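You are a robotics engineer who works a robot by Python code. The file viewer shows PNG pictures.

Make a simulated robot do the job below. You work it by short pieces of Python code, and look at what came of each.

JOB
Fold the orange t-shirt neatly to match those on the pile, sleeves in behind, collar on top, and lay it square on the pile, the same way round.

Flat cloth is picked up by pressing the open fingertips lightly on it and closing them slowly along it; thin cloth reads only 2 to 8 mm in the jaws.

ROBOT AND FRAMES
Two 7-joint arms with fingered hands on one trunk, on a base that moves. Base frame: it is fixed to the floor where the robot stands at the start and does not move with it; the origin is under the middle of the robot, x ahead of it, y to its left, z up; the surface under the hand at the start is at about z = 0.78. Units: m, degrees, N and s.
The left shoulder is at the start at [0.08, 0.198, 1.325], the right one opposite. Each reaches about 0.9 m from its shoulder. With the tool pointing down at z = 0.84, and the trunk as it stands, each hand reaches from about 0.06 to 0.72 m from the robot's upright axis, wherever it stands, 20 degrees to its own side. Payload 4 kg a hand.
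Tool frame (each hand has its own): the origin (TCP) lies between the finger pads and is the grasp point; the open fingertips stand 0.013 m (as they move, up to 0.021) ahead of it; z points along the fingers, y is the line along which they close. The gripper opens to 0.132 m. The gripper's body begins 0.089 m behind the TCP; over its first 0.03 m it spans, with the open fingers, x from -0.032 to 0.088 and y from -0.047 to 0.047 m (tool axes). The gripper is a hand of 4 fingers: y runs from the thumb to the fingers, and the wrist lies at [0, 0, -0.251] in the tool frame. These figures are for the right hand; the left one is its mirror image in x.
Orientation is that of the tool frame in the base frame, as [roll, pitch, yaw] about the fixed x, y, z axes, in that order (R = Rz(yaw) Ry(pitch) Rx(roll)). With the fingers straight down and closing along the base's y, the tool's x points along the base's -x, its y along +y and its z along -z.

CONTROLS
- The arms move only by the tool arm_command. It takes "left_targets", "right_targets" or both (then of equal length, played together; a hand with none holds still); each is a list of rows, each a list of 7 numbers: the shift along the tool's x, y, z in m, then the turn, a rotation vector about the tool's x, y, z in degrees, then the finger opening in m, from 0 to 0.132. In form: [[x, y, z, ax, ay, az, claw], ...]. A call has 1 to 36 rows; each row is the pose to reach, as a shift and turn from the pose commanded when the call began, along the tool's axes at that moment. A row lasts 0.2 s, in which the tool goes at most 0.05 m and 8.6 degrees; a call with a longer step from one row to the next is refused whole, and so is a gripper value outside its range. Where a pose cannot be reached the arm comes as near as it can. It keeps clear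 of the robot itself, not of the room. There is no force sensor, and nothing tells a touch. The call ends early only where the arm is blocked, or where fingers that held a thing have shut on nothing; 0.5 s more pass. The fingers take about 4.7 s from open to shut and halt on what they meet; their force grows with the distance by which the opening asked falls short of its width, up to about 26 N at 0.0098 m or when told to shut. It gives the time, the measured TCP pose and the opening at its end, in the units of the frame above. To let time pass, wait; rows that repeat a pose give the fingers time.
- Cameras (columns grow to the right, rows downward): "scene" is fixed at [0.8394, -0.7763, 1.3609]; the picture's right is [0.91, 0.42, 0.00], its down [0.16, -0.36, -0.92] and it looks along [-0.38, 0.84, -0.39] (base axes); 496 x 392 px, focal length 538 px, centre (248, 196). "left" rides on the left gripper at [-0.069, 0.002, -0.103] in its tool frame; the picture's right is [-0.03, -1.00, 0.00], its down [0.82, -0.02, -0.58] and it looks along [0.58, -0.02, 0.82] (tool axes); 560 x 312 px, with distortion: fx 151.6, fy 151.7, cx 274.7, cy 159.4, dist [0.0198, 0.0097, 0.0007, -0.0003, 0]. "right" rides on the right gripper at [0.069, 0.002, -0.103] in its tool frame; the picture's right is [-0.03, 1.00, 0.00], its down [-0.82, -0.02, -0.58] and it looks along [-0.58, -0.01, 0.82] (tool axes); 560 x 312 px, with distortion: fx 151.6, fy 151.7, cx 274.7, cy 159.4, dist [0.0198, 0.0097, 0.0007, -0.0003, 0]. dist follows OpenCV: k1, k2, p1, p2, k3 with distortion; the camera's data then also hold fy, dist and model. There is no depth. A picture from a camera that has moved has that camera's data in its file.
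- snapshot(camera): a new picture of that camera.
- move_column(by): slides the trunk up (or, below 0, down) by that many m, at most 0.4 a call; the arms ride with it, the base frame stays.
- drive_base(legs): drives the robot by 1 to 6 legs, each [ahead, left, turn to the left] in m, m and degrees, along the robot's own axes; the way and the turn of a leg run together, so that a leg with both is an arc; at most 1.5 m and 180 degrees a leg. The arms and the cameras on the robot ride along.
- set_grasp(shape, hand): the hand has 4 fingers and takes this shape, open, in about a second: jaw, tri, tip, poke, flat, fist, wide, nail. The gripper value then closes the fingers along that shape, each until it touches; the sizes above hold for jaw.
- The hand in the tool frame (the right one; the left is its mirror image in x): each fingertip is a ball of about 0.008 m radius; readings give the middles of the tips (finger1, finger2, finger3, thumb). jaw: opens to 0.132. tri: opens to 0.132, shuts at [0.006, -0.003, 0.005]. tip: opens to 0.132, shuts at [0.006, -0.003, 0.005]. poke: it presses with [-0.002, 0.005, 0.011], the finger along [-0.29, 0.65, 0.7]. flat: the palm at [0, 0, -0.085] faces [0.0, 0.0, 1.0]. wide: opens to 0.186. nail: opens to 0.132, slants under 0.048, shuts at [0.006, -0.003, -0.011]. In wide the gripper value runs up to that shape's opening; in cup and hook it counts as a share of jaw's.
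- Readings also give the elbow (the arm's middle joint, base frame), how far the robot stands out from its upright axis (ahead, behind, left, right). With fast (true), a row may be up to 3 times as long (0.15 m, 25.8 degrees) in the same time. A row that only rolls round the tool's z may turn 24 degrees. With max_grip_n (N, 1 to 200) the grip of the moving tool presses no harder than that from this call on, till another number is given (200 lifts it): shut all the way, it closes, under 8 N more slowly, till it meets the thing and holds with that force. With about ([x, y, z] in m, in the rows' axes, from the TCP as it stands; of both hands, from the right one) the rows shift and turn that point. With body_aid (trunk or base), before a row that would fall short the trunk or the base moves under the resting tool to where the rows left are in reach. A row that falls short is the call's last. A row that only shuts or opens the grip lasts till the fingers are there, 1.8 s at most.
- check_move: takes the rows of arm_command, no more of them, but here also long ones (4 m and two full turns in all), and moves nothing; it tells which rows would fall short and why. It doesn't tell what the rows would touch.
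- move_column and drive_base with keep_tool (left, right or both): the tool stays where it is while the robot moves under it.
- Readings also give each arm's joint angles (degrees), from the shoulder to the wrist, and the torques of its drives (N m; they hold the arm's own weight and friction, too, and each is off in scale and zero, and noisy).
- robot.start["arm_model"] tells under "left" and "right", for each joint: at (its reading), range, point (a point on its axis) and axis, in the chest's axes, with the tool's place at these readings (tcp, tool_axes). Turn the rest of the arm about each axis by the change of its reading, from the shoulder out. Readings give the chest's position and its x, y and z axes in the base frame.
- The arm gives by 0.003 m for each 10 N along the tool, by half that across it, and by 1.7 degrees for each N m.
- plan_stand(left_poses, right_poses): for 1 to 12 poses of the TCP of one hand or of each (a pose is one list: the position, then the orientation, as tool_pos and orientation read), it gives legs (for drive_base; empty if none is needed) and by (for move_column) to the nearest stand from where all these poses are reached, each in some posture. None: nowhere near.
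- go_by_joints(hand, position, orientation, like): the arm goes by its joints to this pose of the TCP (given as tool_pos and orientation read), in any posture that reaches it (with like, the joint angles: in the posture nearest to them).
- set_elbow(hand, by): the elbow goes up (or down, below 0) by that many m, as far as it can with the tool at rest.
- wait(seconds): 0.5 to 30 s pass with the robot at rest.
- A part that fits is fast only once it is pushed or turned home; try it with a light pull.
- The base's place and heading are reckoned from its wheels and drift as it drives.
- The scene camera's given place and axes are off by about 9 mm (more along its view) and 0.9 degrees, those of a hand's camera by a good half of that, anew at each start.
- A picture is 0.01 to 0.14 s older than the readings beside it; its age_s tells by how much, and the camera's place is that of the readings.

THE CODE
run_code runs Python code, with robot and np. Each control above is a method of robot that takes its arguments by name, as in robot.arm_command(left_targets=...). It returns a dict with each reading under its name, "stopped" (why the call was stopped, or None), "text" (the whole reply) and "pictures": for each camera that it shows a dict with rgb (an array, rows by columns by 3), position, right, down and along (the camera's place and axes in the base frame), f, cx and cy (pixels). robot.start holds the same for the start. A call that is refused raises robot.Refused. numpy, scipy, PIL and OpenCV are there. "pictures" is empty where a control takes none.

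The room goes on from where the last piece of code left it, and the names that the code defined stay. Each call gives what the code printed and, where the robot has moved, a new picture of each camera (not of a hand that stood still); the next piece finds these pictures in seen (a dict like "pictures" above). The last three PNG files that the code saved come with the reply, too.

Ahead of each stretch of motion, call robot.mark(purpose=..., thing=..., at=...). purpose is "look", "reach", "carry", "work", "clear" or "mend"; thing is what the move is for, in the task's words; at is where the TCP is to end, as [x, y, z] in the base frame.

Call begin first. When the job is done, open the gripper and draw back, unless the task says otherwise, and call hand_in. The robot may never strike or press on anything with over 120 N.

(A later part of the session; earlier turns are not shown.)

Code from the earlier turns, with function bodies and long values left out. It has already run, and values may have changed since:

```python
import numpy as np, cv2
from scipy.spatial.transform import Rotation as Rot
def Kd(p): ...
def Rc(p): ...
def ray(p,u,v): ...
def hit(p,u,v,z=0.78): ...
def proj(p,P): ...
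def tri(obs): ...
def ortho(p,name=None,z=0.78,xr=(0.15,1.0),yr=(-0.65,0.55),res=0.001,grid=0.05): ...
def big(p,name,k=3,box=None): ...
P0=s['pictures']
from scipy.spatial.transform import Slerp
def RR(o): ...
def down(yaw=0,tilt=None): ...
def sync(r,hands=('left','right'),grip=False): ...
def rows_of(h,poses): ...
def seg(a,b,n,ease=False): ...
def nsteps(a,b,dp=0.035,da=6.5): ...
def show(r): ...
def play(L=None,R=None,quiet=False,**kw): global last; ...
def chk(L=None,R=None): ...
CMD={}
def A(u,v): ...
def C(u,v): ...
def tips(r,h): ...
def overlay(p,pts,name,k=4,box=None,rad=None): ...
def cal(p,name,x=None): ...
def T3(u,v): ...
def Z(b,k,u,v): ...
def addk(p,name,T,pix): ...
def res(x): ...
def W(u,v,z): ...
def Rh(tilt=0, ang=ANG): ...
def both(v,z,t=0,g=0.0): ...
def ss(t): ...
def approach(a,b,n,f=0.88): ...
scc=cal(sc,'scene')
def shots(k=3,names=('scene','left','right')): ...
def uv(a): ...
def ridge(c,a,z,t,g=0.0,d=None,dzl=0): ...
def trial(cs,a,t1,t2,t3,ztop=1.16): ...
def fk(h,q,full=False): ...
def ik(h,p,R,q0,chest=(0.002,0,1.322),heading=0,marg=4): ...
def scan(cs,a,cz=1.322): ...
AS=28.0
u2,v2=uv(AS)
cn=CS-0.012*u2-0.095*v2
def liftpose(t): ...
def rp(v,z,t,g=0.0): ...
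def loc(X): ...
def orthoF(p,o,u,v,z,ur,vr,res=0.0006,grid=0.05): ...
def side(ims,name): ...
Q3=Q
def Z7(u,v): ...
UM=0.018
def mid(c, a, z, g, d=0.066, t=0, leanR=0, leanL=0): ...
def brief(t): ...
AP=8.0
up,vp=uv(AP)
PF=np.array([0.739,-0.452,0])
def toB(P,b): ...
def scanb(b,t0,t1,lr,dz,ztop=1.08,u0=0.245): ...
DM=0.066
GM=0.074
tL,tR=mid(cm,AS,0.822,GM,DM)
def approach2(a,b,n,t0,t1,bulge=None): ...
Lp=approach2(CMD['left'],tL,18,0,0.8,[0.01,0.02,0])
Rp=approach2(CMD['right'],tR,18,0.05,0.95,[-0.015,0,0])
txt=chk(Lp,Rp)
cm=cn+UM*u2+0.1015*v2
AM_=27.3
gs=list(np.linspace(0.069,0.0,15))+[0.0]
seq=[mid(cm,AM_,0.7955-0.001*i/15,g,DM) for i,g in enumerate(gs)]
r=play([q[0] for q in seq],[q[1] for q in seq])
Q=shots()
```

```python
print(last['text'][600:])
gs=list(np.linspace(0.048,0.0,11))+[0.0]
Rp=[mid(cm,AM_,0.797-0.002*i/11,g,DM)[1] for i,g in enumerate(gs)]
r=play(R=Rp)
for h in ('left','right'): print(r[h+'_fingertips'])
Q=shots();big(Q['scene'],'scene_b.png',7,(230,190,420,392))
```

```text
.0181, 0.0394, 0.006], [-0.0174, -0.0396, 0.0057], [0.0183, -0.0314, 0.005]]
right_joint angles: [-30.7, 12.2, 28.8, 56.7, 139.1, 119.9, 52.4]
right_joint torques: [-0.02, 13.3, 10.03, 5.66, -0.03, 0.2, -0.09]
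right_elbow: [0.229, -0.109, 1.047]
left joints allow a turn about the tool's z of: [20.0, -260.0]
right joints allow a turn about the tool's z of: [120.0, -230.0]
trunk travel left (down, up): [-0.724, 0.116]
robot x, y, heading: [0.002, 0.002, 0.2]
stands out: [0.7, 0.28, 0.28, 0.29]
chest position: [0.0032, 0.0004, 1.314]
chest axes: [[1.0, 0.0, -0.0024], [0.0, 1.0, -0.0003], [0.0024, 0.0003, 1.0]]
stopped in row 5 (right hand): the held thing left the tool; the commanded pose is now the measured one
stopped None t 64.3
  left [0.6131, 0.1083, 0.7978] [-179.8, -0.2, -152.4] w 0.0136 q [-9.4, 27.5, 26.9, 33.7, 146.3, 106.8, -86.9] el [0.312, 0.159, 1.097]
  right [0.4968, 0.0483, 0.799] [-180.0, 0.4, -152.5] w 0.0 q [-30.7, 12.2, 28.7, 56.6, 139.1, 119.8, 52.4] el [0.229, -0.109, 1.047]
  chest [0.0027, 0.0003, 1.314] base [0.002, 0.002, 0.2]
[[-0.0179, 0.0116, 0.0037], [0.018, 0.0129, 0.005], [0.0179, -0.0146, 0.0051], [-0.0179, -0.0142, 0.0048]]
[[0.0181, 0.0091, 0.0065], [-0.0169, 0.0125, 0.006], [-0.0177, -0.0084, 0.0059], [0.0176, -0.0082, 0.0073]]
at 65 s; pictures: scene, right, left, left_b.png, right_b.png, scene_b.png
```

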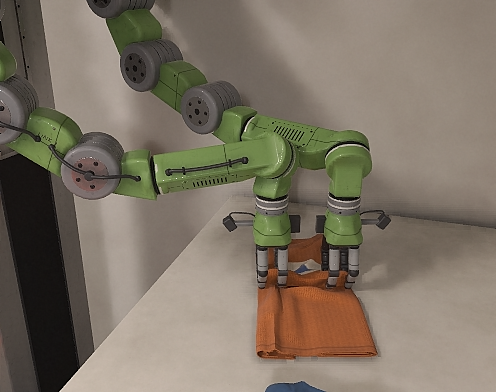

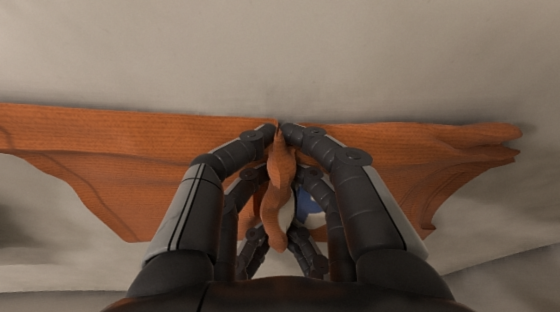

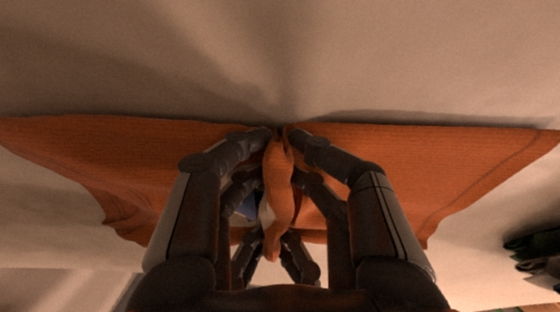

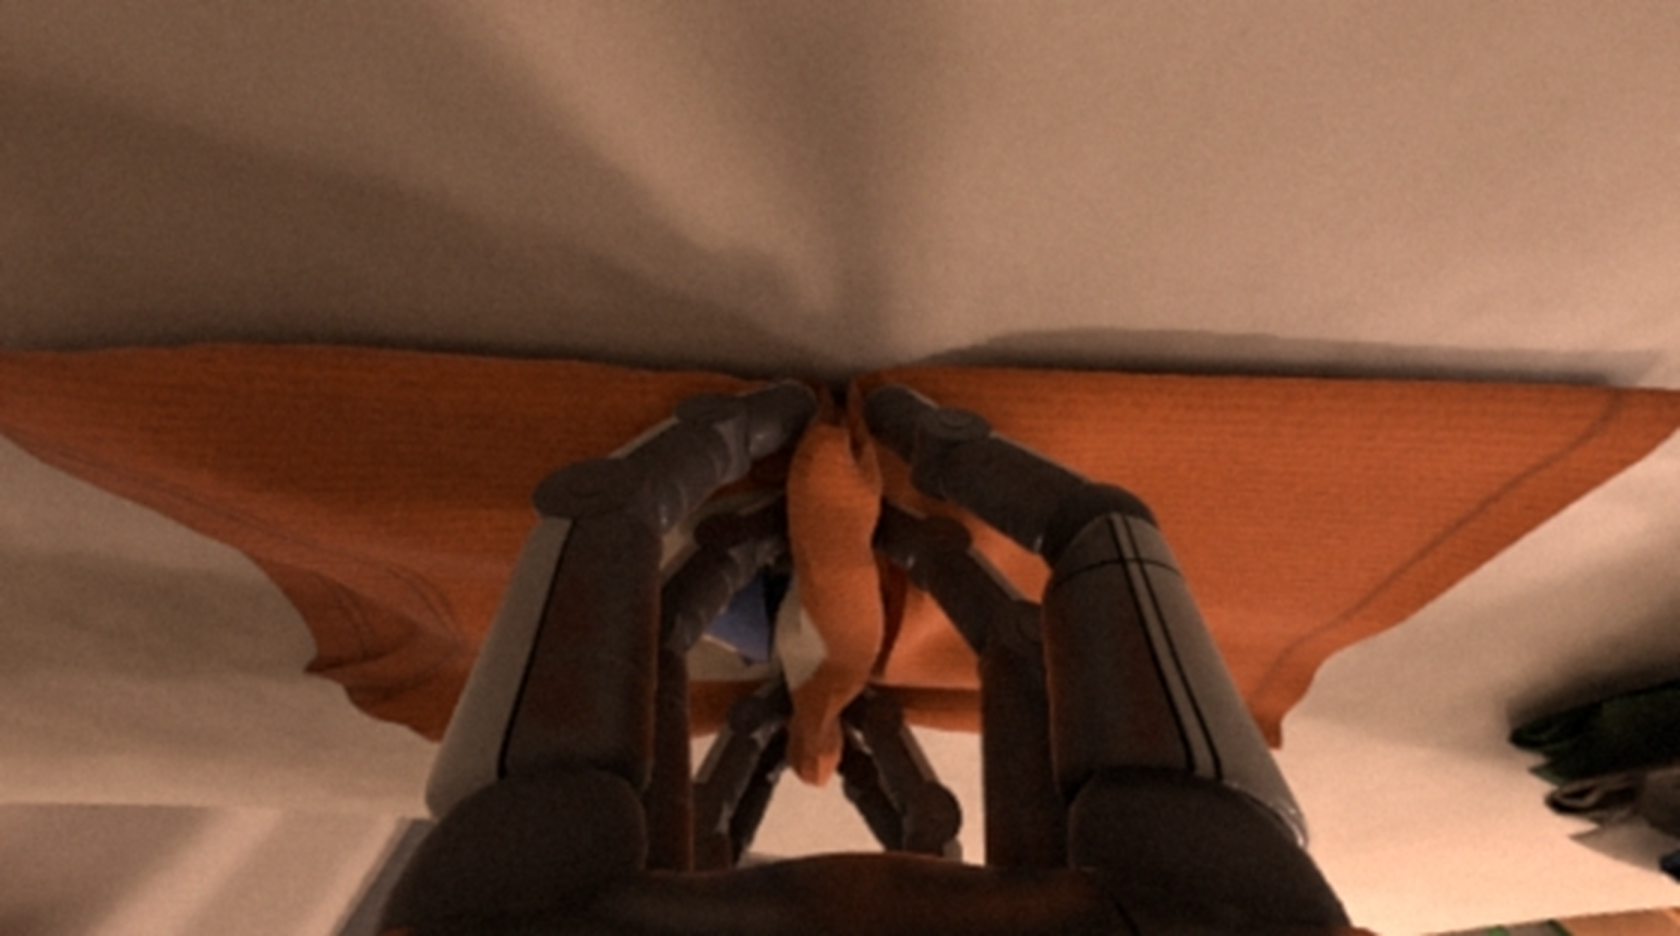

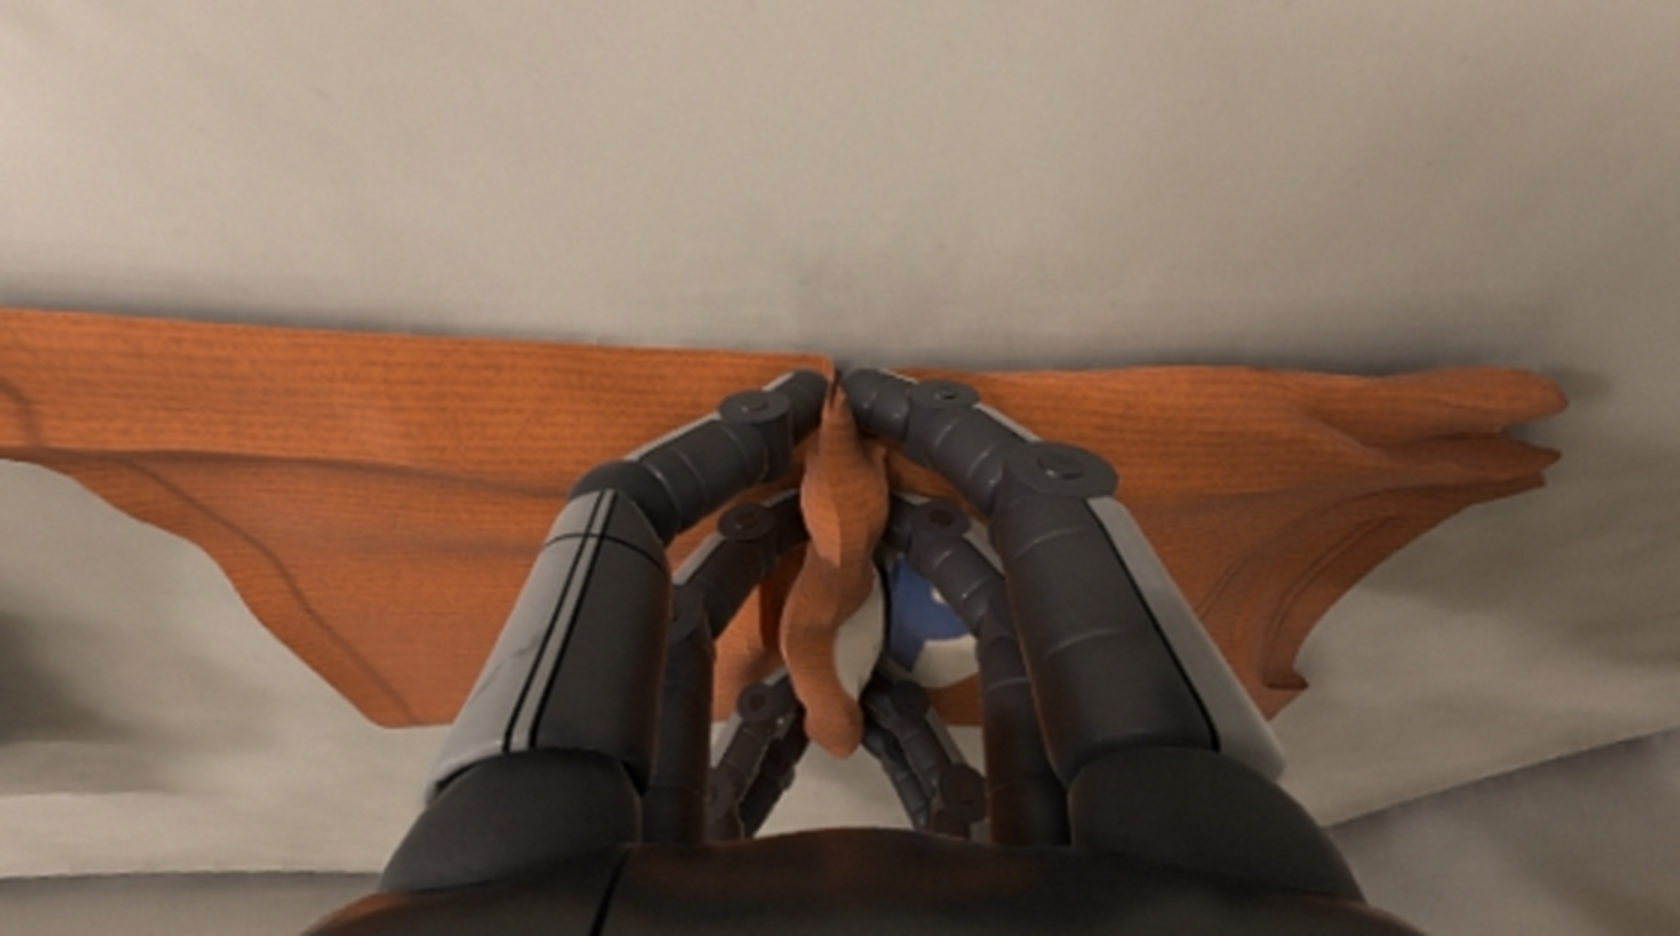

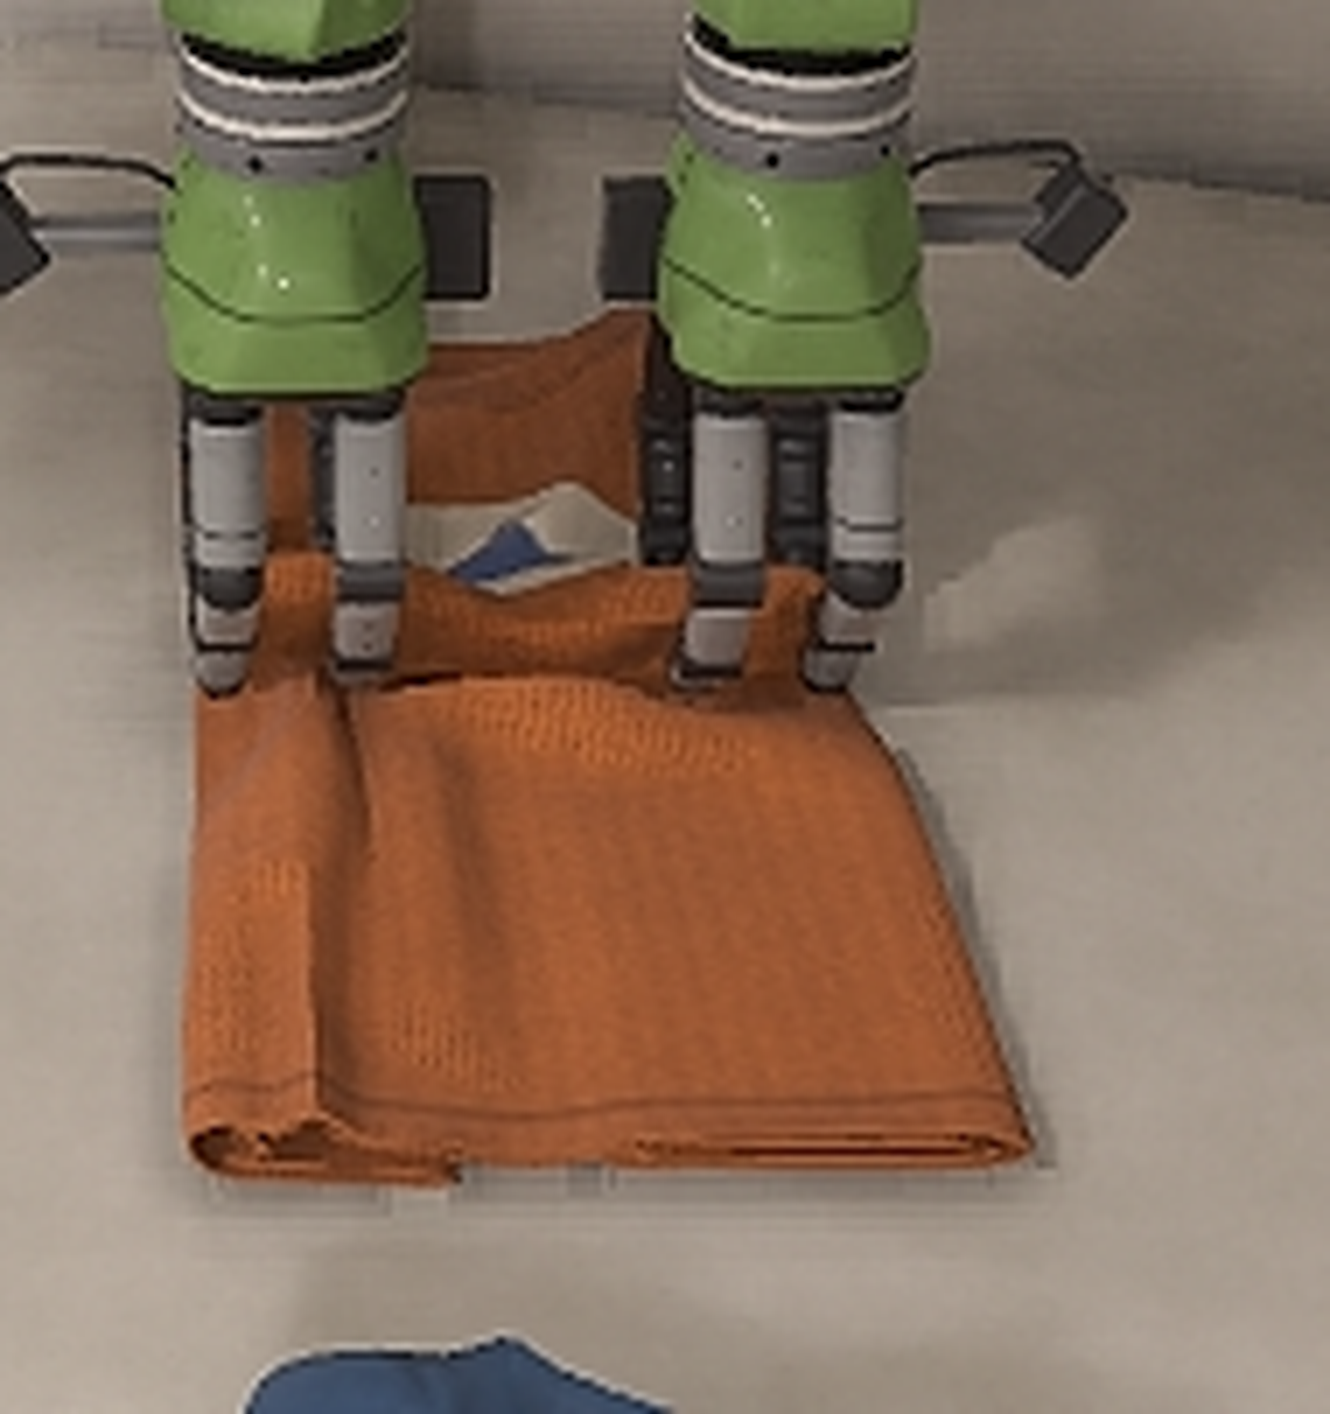

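```python
robot.mark(purpose='work',thing='lift the orange t-shirt by its middle so that it folds in half',at=[float(v) for v in mid(cm,AM_,1.07,0,DM)[1][0]])
seq=[mid(cm,AM_,z,0.0,DM) for z in (0.799,0.804,0.812,0.822,0.834,0.846,0.855)]
r=play([q[0] for q in seq],[q[1] for q in seq])
for h in ('left','right'): print(r[h+'_fingertips'])
Q=shots();big(Q['scene'],'scene_b.png',7,(230,190,420,392))
```

```text
stopped None t 66.4
  left [0.6136, 0.1088, 0.8544] [-179.8, -0.1, -152.4] w 0.0121 q [-9.4, 23.4, 37.1, 36.0, 140.0, 118.8, -93.2] el [0.308, 0.16, 1.109]
  right [0.4962, 0.0477, 0.8565] [-180.0, 0.3, -152.5] w 0.0 q [-30.7, 9.4, 38.0, 58.3, 130.7, 133.3, 44.0] el [0.231, -0.108, 1.061]
  chest [0.0037, 0.0006, 1.314] base [0.002, 0.002, 0.2]
[[-0.0179, 0.0083, 0.0023], [0.0181, 0.0096, 0.0027], [0.0178, -0.0097, 0.0031], [-0.0179, -0.0103, 0.0038]]
[[0.0182, 0.0072, 0.0058], [-0.018, 0.0123, 0.0047], [-0.0178, -0.0075, 0.0048], [0.018, -0.0069, 0.0063]]
at 67 s; pictures: scene, right, left, left_b.png, right_b.png, scene_b.png
```

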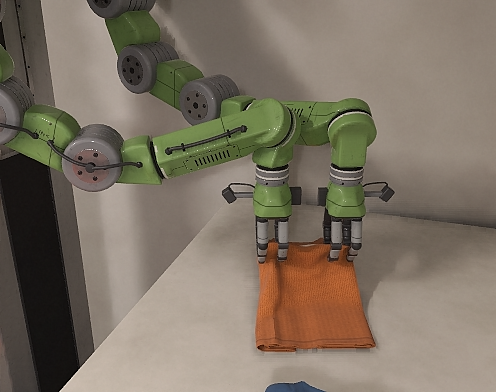

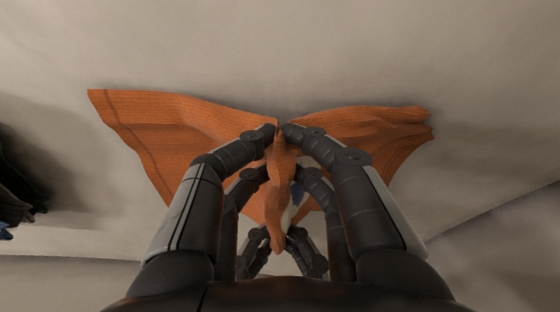

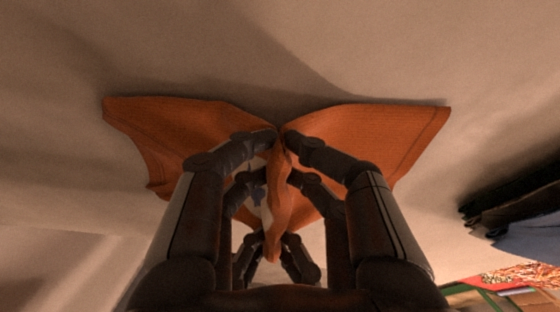

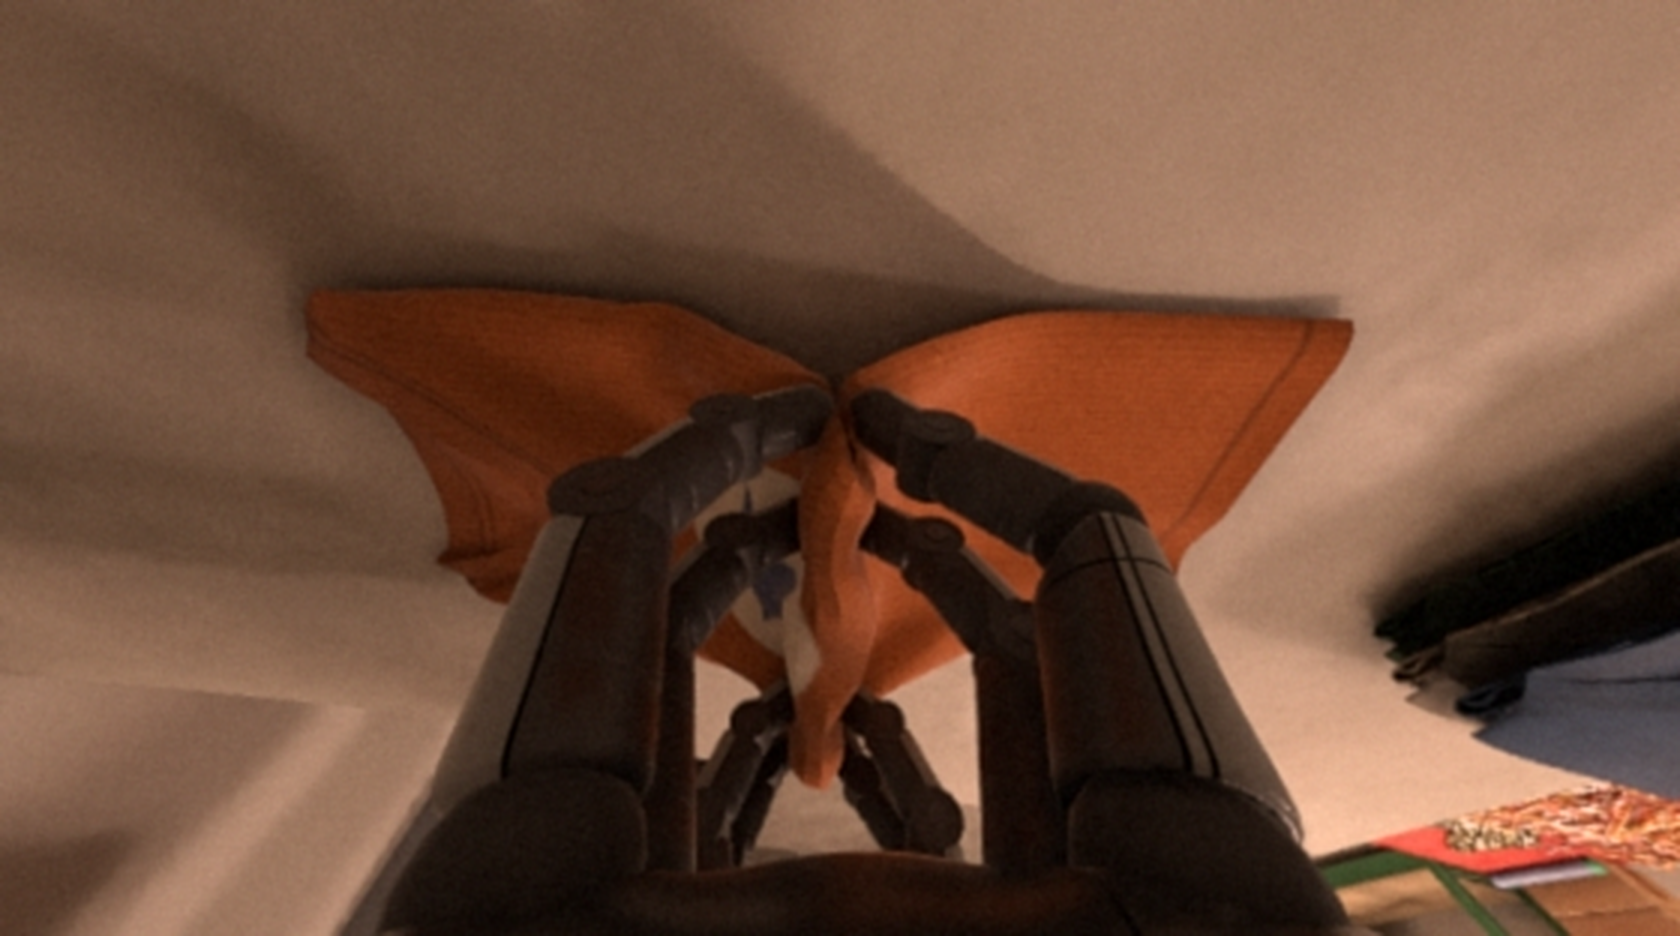

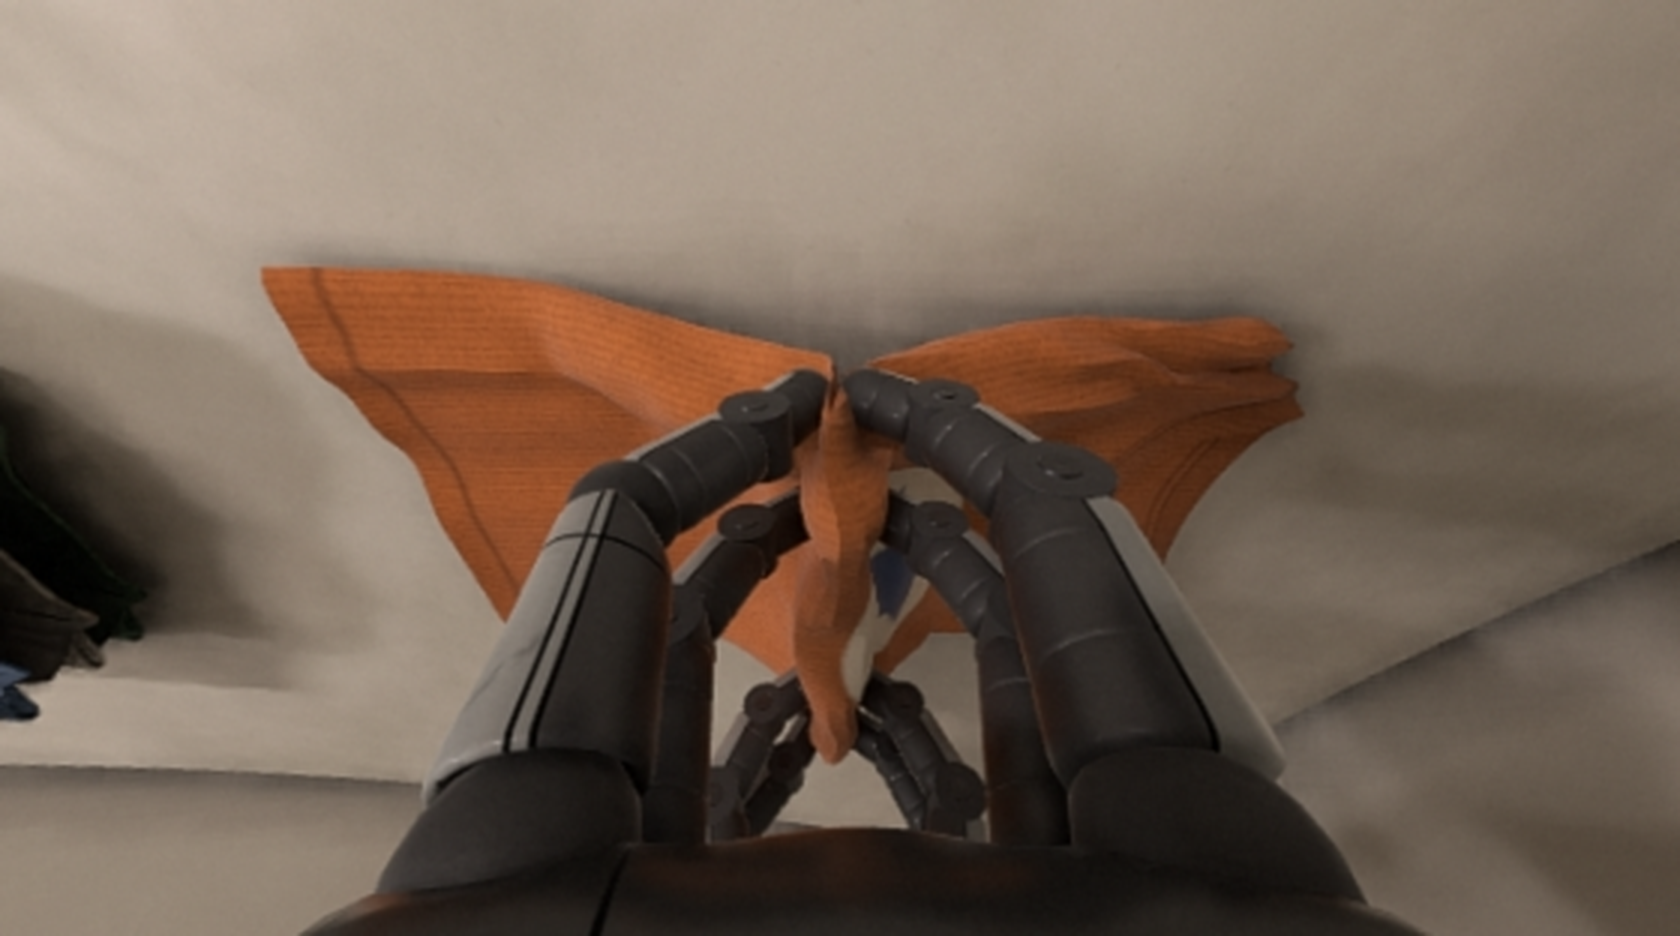

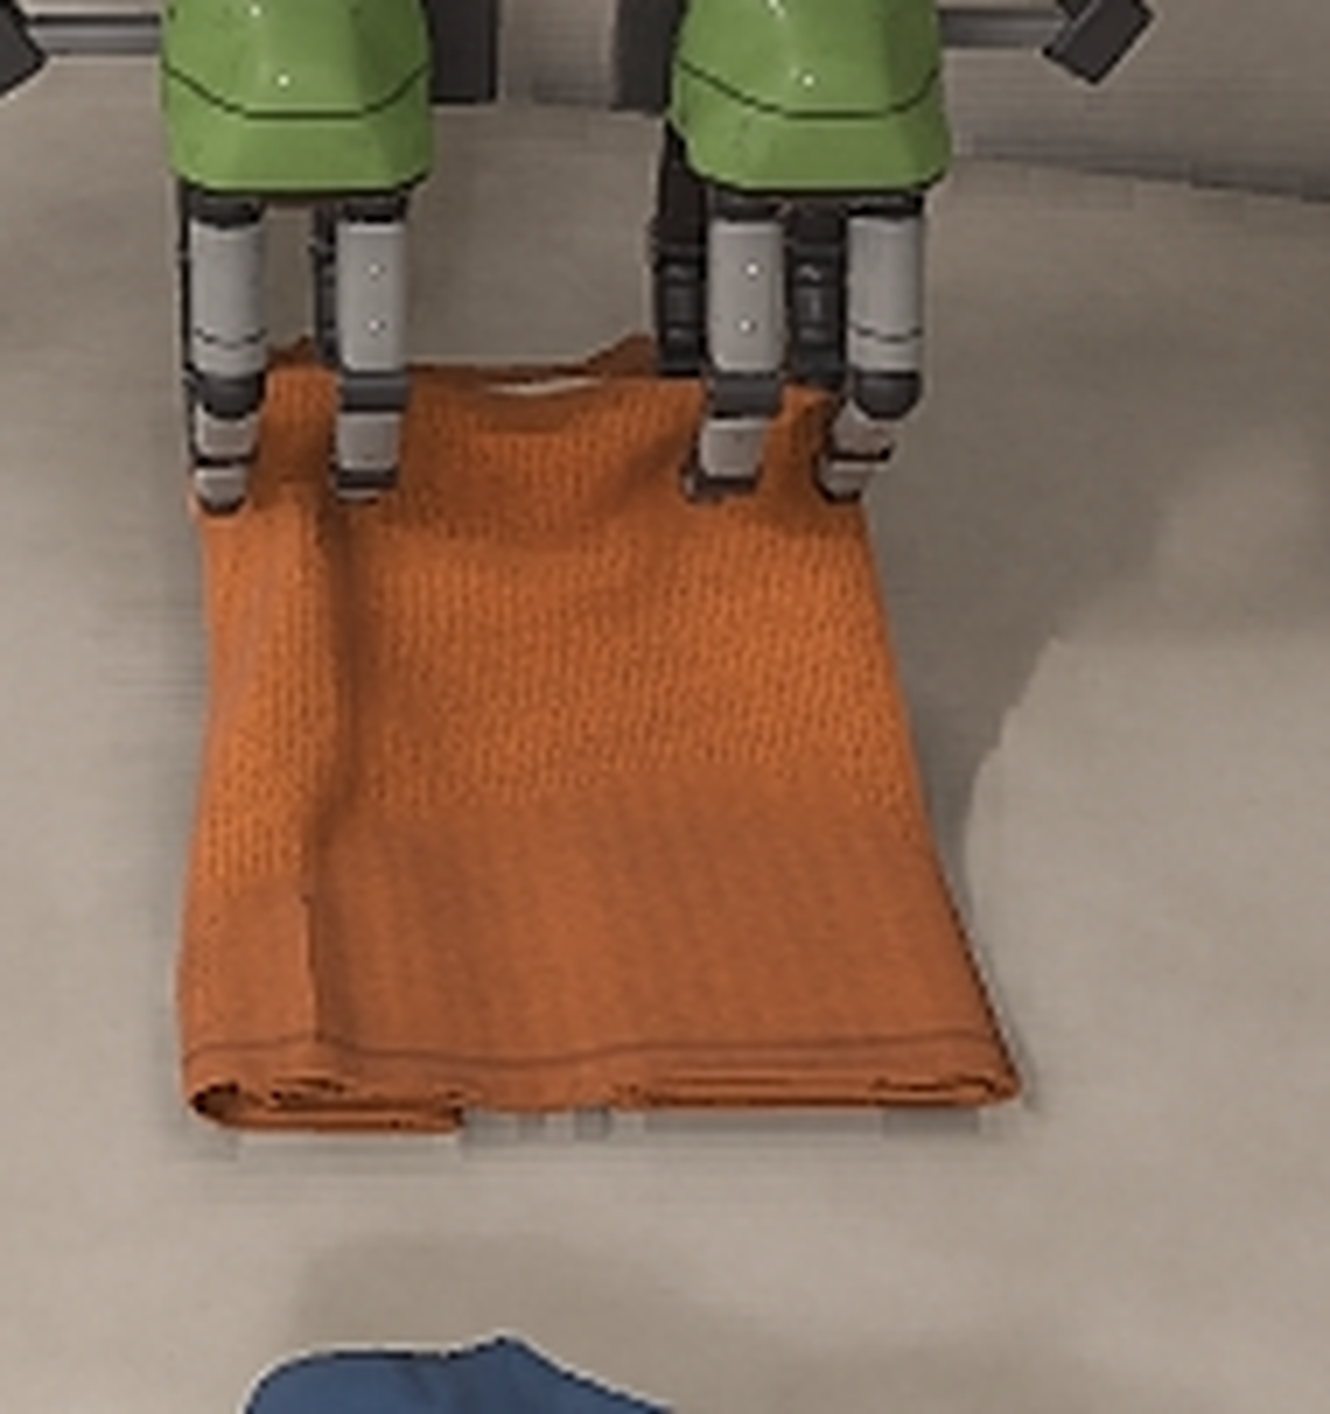

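```python
l0=cal(P0['left'],'left')
for a,b in (((838,436),(495,35)),((977,438),(473,275))): print('flange',tri([(l0,*T3(*a)),(Q3['left'],*T3(*b))]))
for x in (-0.12,-0.09,-0.06):
    for a in ((845,800),(1050,690),(850,460),(975,455)):
        d=ray(l0,*T3(*a));print(x,(l0['position']+d*(x-l0['position'][0])/d[0]).round(3),end=' ')
    print()
d=ray(scc,*T3(198,395))
for y in (0.10,0.13): print('cap corner',(scc['position']+d*(y-scc['position'][1])/d[1]).round(3))
def scan2(b,t0,lr,t1,dz0=0.1,dz1=0.0):
    pre=[mid(cm,AS,0.95,0)]
    lay=[mid(PF+up*0.27,AP,1.075-dz0,0,t=t0,leanR=lr),mid(PF+up*0.2,AP,1.04-dz0,0,t=t0*.7,leanR=lr*.7),mid(PF+up*0.13,AP,0.975-dz0,0,t=(t0+t1)/2),mid(PF+up*0.13,AP,0.975-dz1,0,t=(t0+t1)/2),mid(PF+up*0.02,AP,0.868-dz1,0,t=t1),mid(PF-up*0.035,AP,0.875-dz1,0.05,t=t1/3)]
    seq=pre+[[toB(P,b) for P in q] for q in lay]
    print(b,t0,lr,t1,dz0,dz1,brief(chk([q[0] for q in seq],[q[1] for q in seq])))
for b in [(0.235,-0.19,-28),(0.23,-0.2,-25),(0.235,-0.2,-22)]:
    scan2(b,-5,0,18);scan2(b,-8,3,22,0.11,-0.02)
```

```text
flange (array([-0.04550368,  0.15103125,  0.27910863]), [array([0.1, 0.2]), array([ 0.4, -0. ])])
flange (array([-0.06350973, -0.14499706,  0.24428011]), [array([0.1, 0.3]), array([ 0.6, -0. ])])
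-0.12 [-0.12   0.156  0.888] -0.12 [-0.12  -0.102  0.767] -0.12 [-0.12   0.122  0.25 ] -0.12 [-0.12  -0.16   0.218] 
-0.09 [-0.09   0.158  0.899] -0.09 [-0.09  -0.086  0.785] -0.09 [-0.09   0.126  0.297] -0.09 [-0.09  -0.14   0.266] 
-0.06 [-0.06  0.16  0.91] -0.06 [-0.06  -0.069  0.803] -0.06 [-0.06   0.129  0.344] -0.06 [-0.06  -0.12   0.315] 
cap corner [-0.023  0.1    1.019]
cap corner [-0.052  0.13   1.007]
(0.235, -0.19, -28) -5 0 18 0.1 0.0 left hand would fall short: row 3 (row 3: the arm would meet the other arm; short by 0.05 m and 1.0 degrees) | right hand would fall short: row 2 (row 2: the arm would meet the other arm; short by 0.093 m and 5.0 degrees)
(0.235, -0.19, -28) -8 3 22 0.11 -0.02 left hand would fall short: row 6 (row 6: the arm is stretched; short by 0.004 m and 0.0 degrees) | right hand would fall short: row 2 (row 2: the arm would meet the other arm; short by 0.043 m and 2.0 degrees)
(0.23, -0.2, -25) -5 0 18 0.1 0.0 left hand would fall short: row 3 (row 3: the arm would meet the other arm; short by 0.053 m and 1.0 degrees) | right hand would fall short: row 2 (row 2: the arm would meet the other arm; short by 0.088 m and 4.0 degrees)
(0.23, -0.2, -25) -8 3 22 0.11 -0.02 left hand would fall short: row 6 (row 6: the arm is stretched; short by 0.009 m and 1.0 degrees) | right hand would fall short: row 2 (row 2: the arm would meet the other arm; short by 0.051 m and 2.0 degrees)
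(0.235, -0.2, -22) -5 0 18 0.1 0.0 left hand would fall short: row 3, 6, 7 (row 3: the arm would meet the other arm; short by 0.05 m and 1.0 degrees) | right hand would fall short: row 2 (row 2: the arm would meet the other arm; short by 0.079 m and 2.0 degrees)
(0.235, -0.2, -22) -8 3 22 0.11 -0.02 left hand would fall short: row 6, 7 (row 6: the arm is stretched; short by 0.015 m and 2.0 degrees) | right hand would fall short: row 2 (row 2: the arm would meet the other arm; short by 0.035 m and 2.0 degrees)
at 67 s; pictures: scene
```

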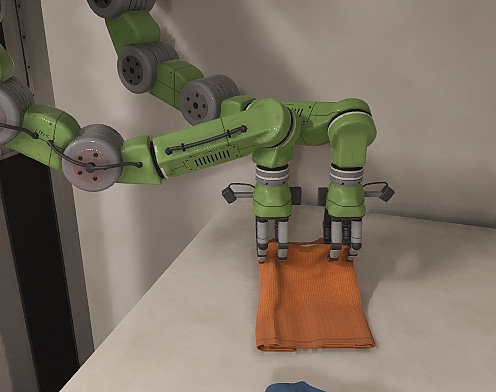

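```python
def mid2(c,a,z,g,tL,tR,lL=0,lR=0,d=None):
    d=DM if d is None else d
    return mid(c,a,z,g,d,t=tL,leanL=lL)[0],mid(c,a,z,g,d,t=tR,leanR=lR)[1]
def scan3(b,tL0,tR0,lR,tL1,tR1,dz0,dz1,lL1=0):
    pre=[mid(cm,AS,0.95,0)]
    lay=[mid2(PF+up*0.26,AP,1.072-dz0,0,tL0,tR0,0,lR),mid2(PF+up*0.2,AP,1.035-dz0,0,tL0*.8,tR0*.8,0,lR*.7),mid2(PF+up*0.13,AP,0.975-dz0,0,(tL0+tL1)/2,(tR0+tR1)/2),mid2(PF+up*0.13,AP,0.975-dz1,0,(tL0+tL1)/2,(tR0+tR1)/2),mid2(PF+up*0.025,AP,0.866-dz1,0,tL1,tR1,lL1),mid2(PF-up*0.03,AP,0.875-dz1,0.05,0,tR1/3,lL1)]
    seq=pre+[[toB(P,b) for P in q] for q in lay]
    print(b,tL0,tR0,lR,tL1,tR1,dz0,dz1,lL1,brief(chk([q[0] for q in seq],[q[1] for q in seq])))
for b in [(0.215,-0.19,-28),(0.22,-0.21,-25),(0.21,-0.2,-32)]:
    scan3(b,-22,-8,10,15,20,0.0,0.0)
    scan3(b,-20,-8,8,15,20,0.03,0.03)
    scan3(b,-15,-3,5,18,22,0.08,-0.03)
```

```text
(0.215, -0.19, -28) -22 -8 10 15 20 0.0 0.0 0 left hand would fall short: row 2 (row 2: joint 3, 6 at its end ; short by 0.013 m and 1.0 degrees)
(0.215, -0.19, -28) -20 -8 8 15 20 0.03 0.03 0 left hand would fall short: row 6 (row 6: the arm is stretched; short by 0.004 m and 0.0 degrees)
(0.215, -0.19, -28) -15 -3 5 18 22 0.08 -0.03 0 every row is in reach
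(0.22, -0.21, -25) -22 -8 10 15 20 0.0 0.0 0 left hand would fall short: row 2 (row 2: joint 3, 6 at its end ; short by 0.017 m and 1.0 degrees)
(0.22, -0.21, -25) -20 -8 8 15 20 0.03 0.03 0 every row is in reach
(0.22, -0.21, -25) -15 -3 5 18 22 0.08 -0.03 0 every row is in reach
(0.21, -0.2, -32) -22 -8 10 15 20 0.0 0.0 0 left hand would fall short: row 2 (row 2: joint 3, 6 at its end ; short by 0.034 m and 3.0 degrees) | right hand would fall short: row 2 (row 2: the arm would meet the other arm; short by 0.007 m and 0.0 degrees)
(0.21, -0.2, -32) -20 -8 8 15 20 0.03 0.03 0 every row is in reach
(0.21, -0.2, -32) -15 -3 5 18 22 0.08 -0.03 0 every row is in reach
at 67 s; pictures: scene
```

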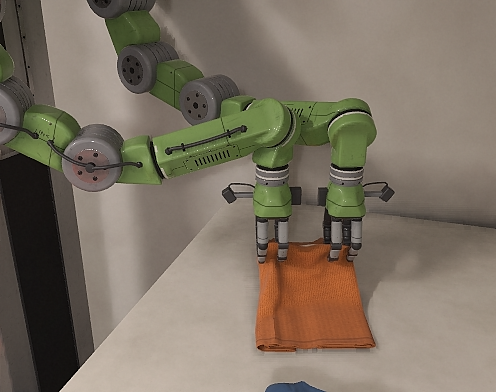

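```python
B=(0.215,-0.205,-28.0)
ct=toB([PF+up*0.265,down(0),0],B)[0];at=AP-B[2];print(ct,at)
def lift2(t):
    h=ss(t)**1.15
    return mid2(cm*(1-h)+ct*h,AM_+(at-AM_)*ss(t),0.855+(1.022-0.855)*ss(t),0.0,-18*ss(t),-6*ss(t),0,7*ss(t))
seq=[lift2(i/16) for i in range(1,17)]
txt=chk([q[0] for q in seq],[q[1] for q in seq]);print(brief(txt))
P=seq[-1][0];print('left wrist',P[0]+P[1].apply([0,0,-0.251]))
if txt.startswith('every'):
    r=play([q[0] for q in seq],[q[1] for q in seq])
    Q=shots();big(Q['scene'],'scene_b.png',5,(170,60,400,330))
```

```text
[0.42286092 0.24230455 0.        ] 36.0
every row is in reach
left wrist [0.4306655  0.34384837 1.26071519]
stopped None t 70.4
  left [0.4765, 0.2817, 1.0212] [-161.9, -0.1, -144.0] w 0.0117 q [22.7, -23.5, 89.7, 56.3, 130.4, 158.8, -136.3] el [0.173, 0.237, 1.128]
  right [0.3689, 0.2038, 1.0236] [-174.0, 7.2, -143.1] w 0.0 q [-58.5, 7.0, 68.5, 46.1, 101.4, 158.7, 38.2] el [0.18, -0.034, 1.143]
  chest [0.0023, 0.0018, 1.3171] base [0.002, 0.002, 0.2]
at 72 s; pictures: scene, right, left, left_b.png, right_b.png, scene_b.png
```

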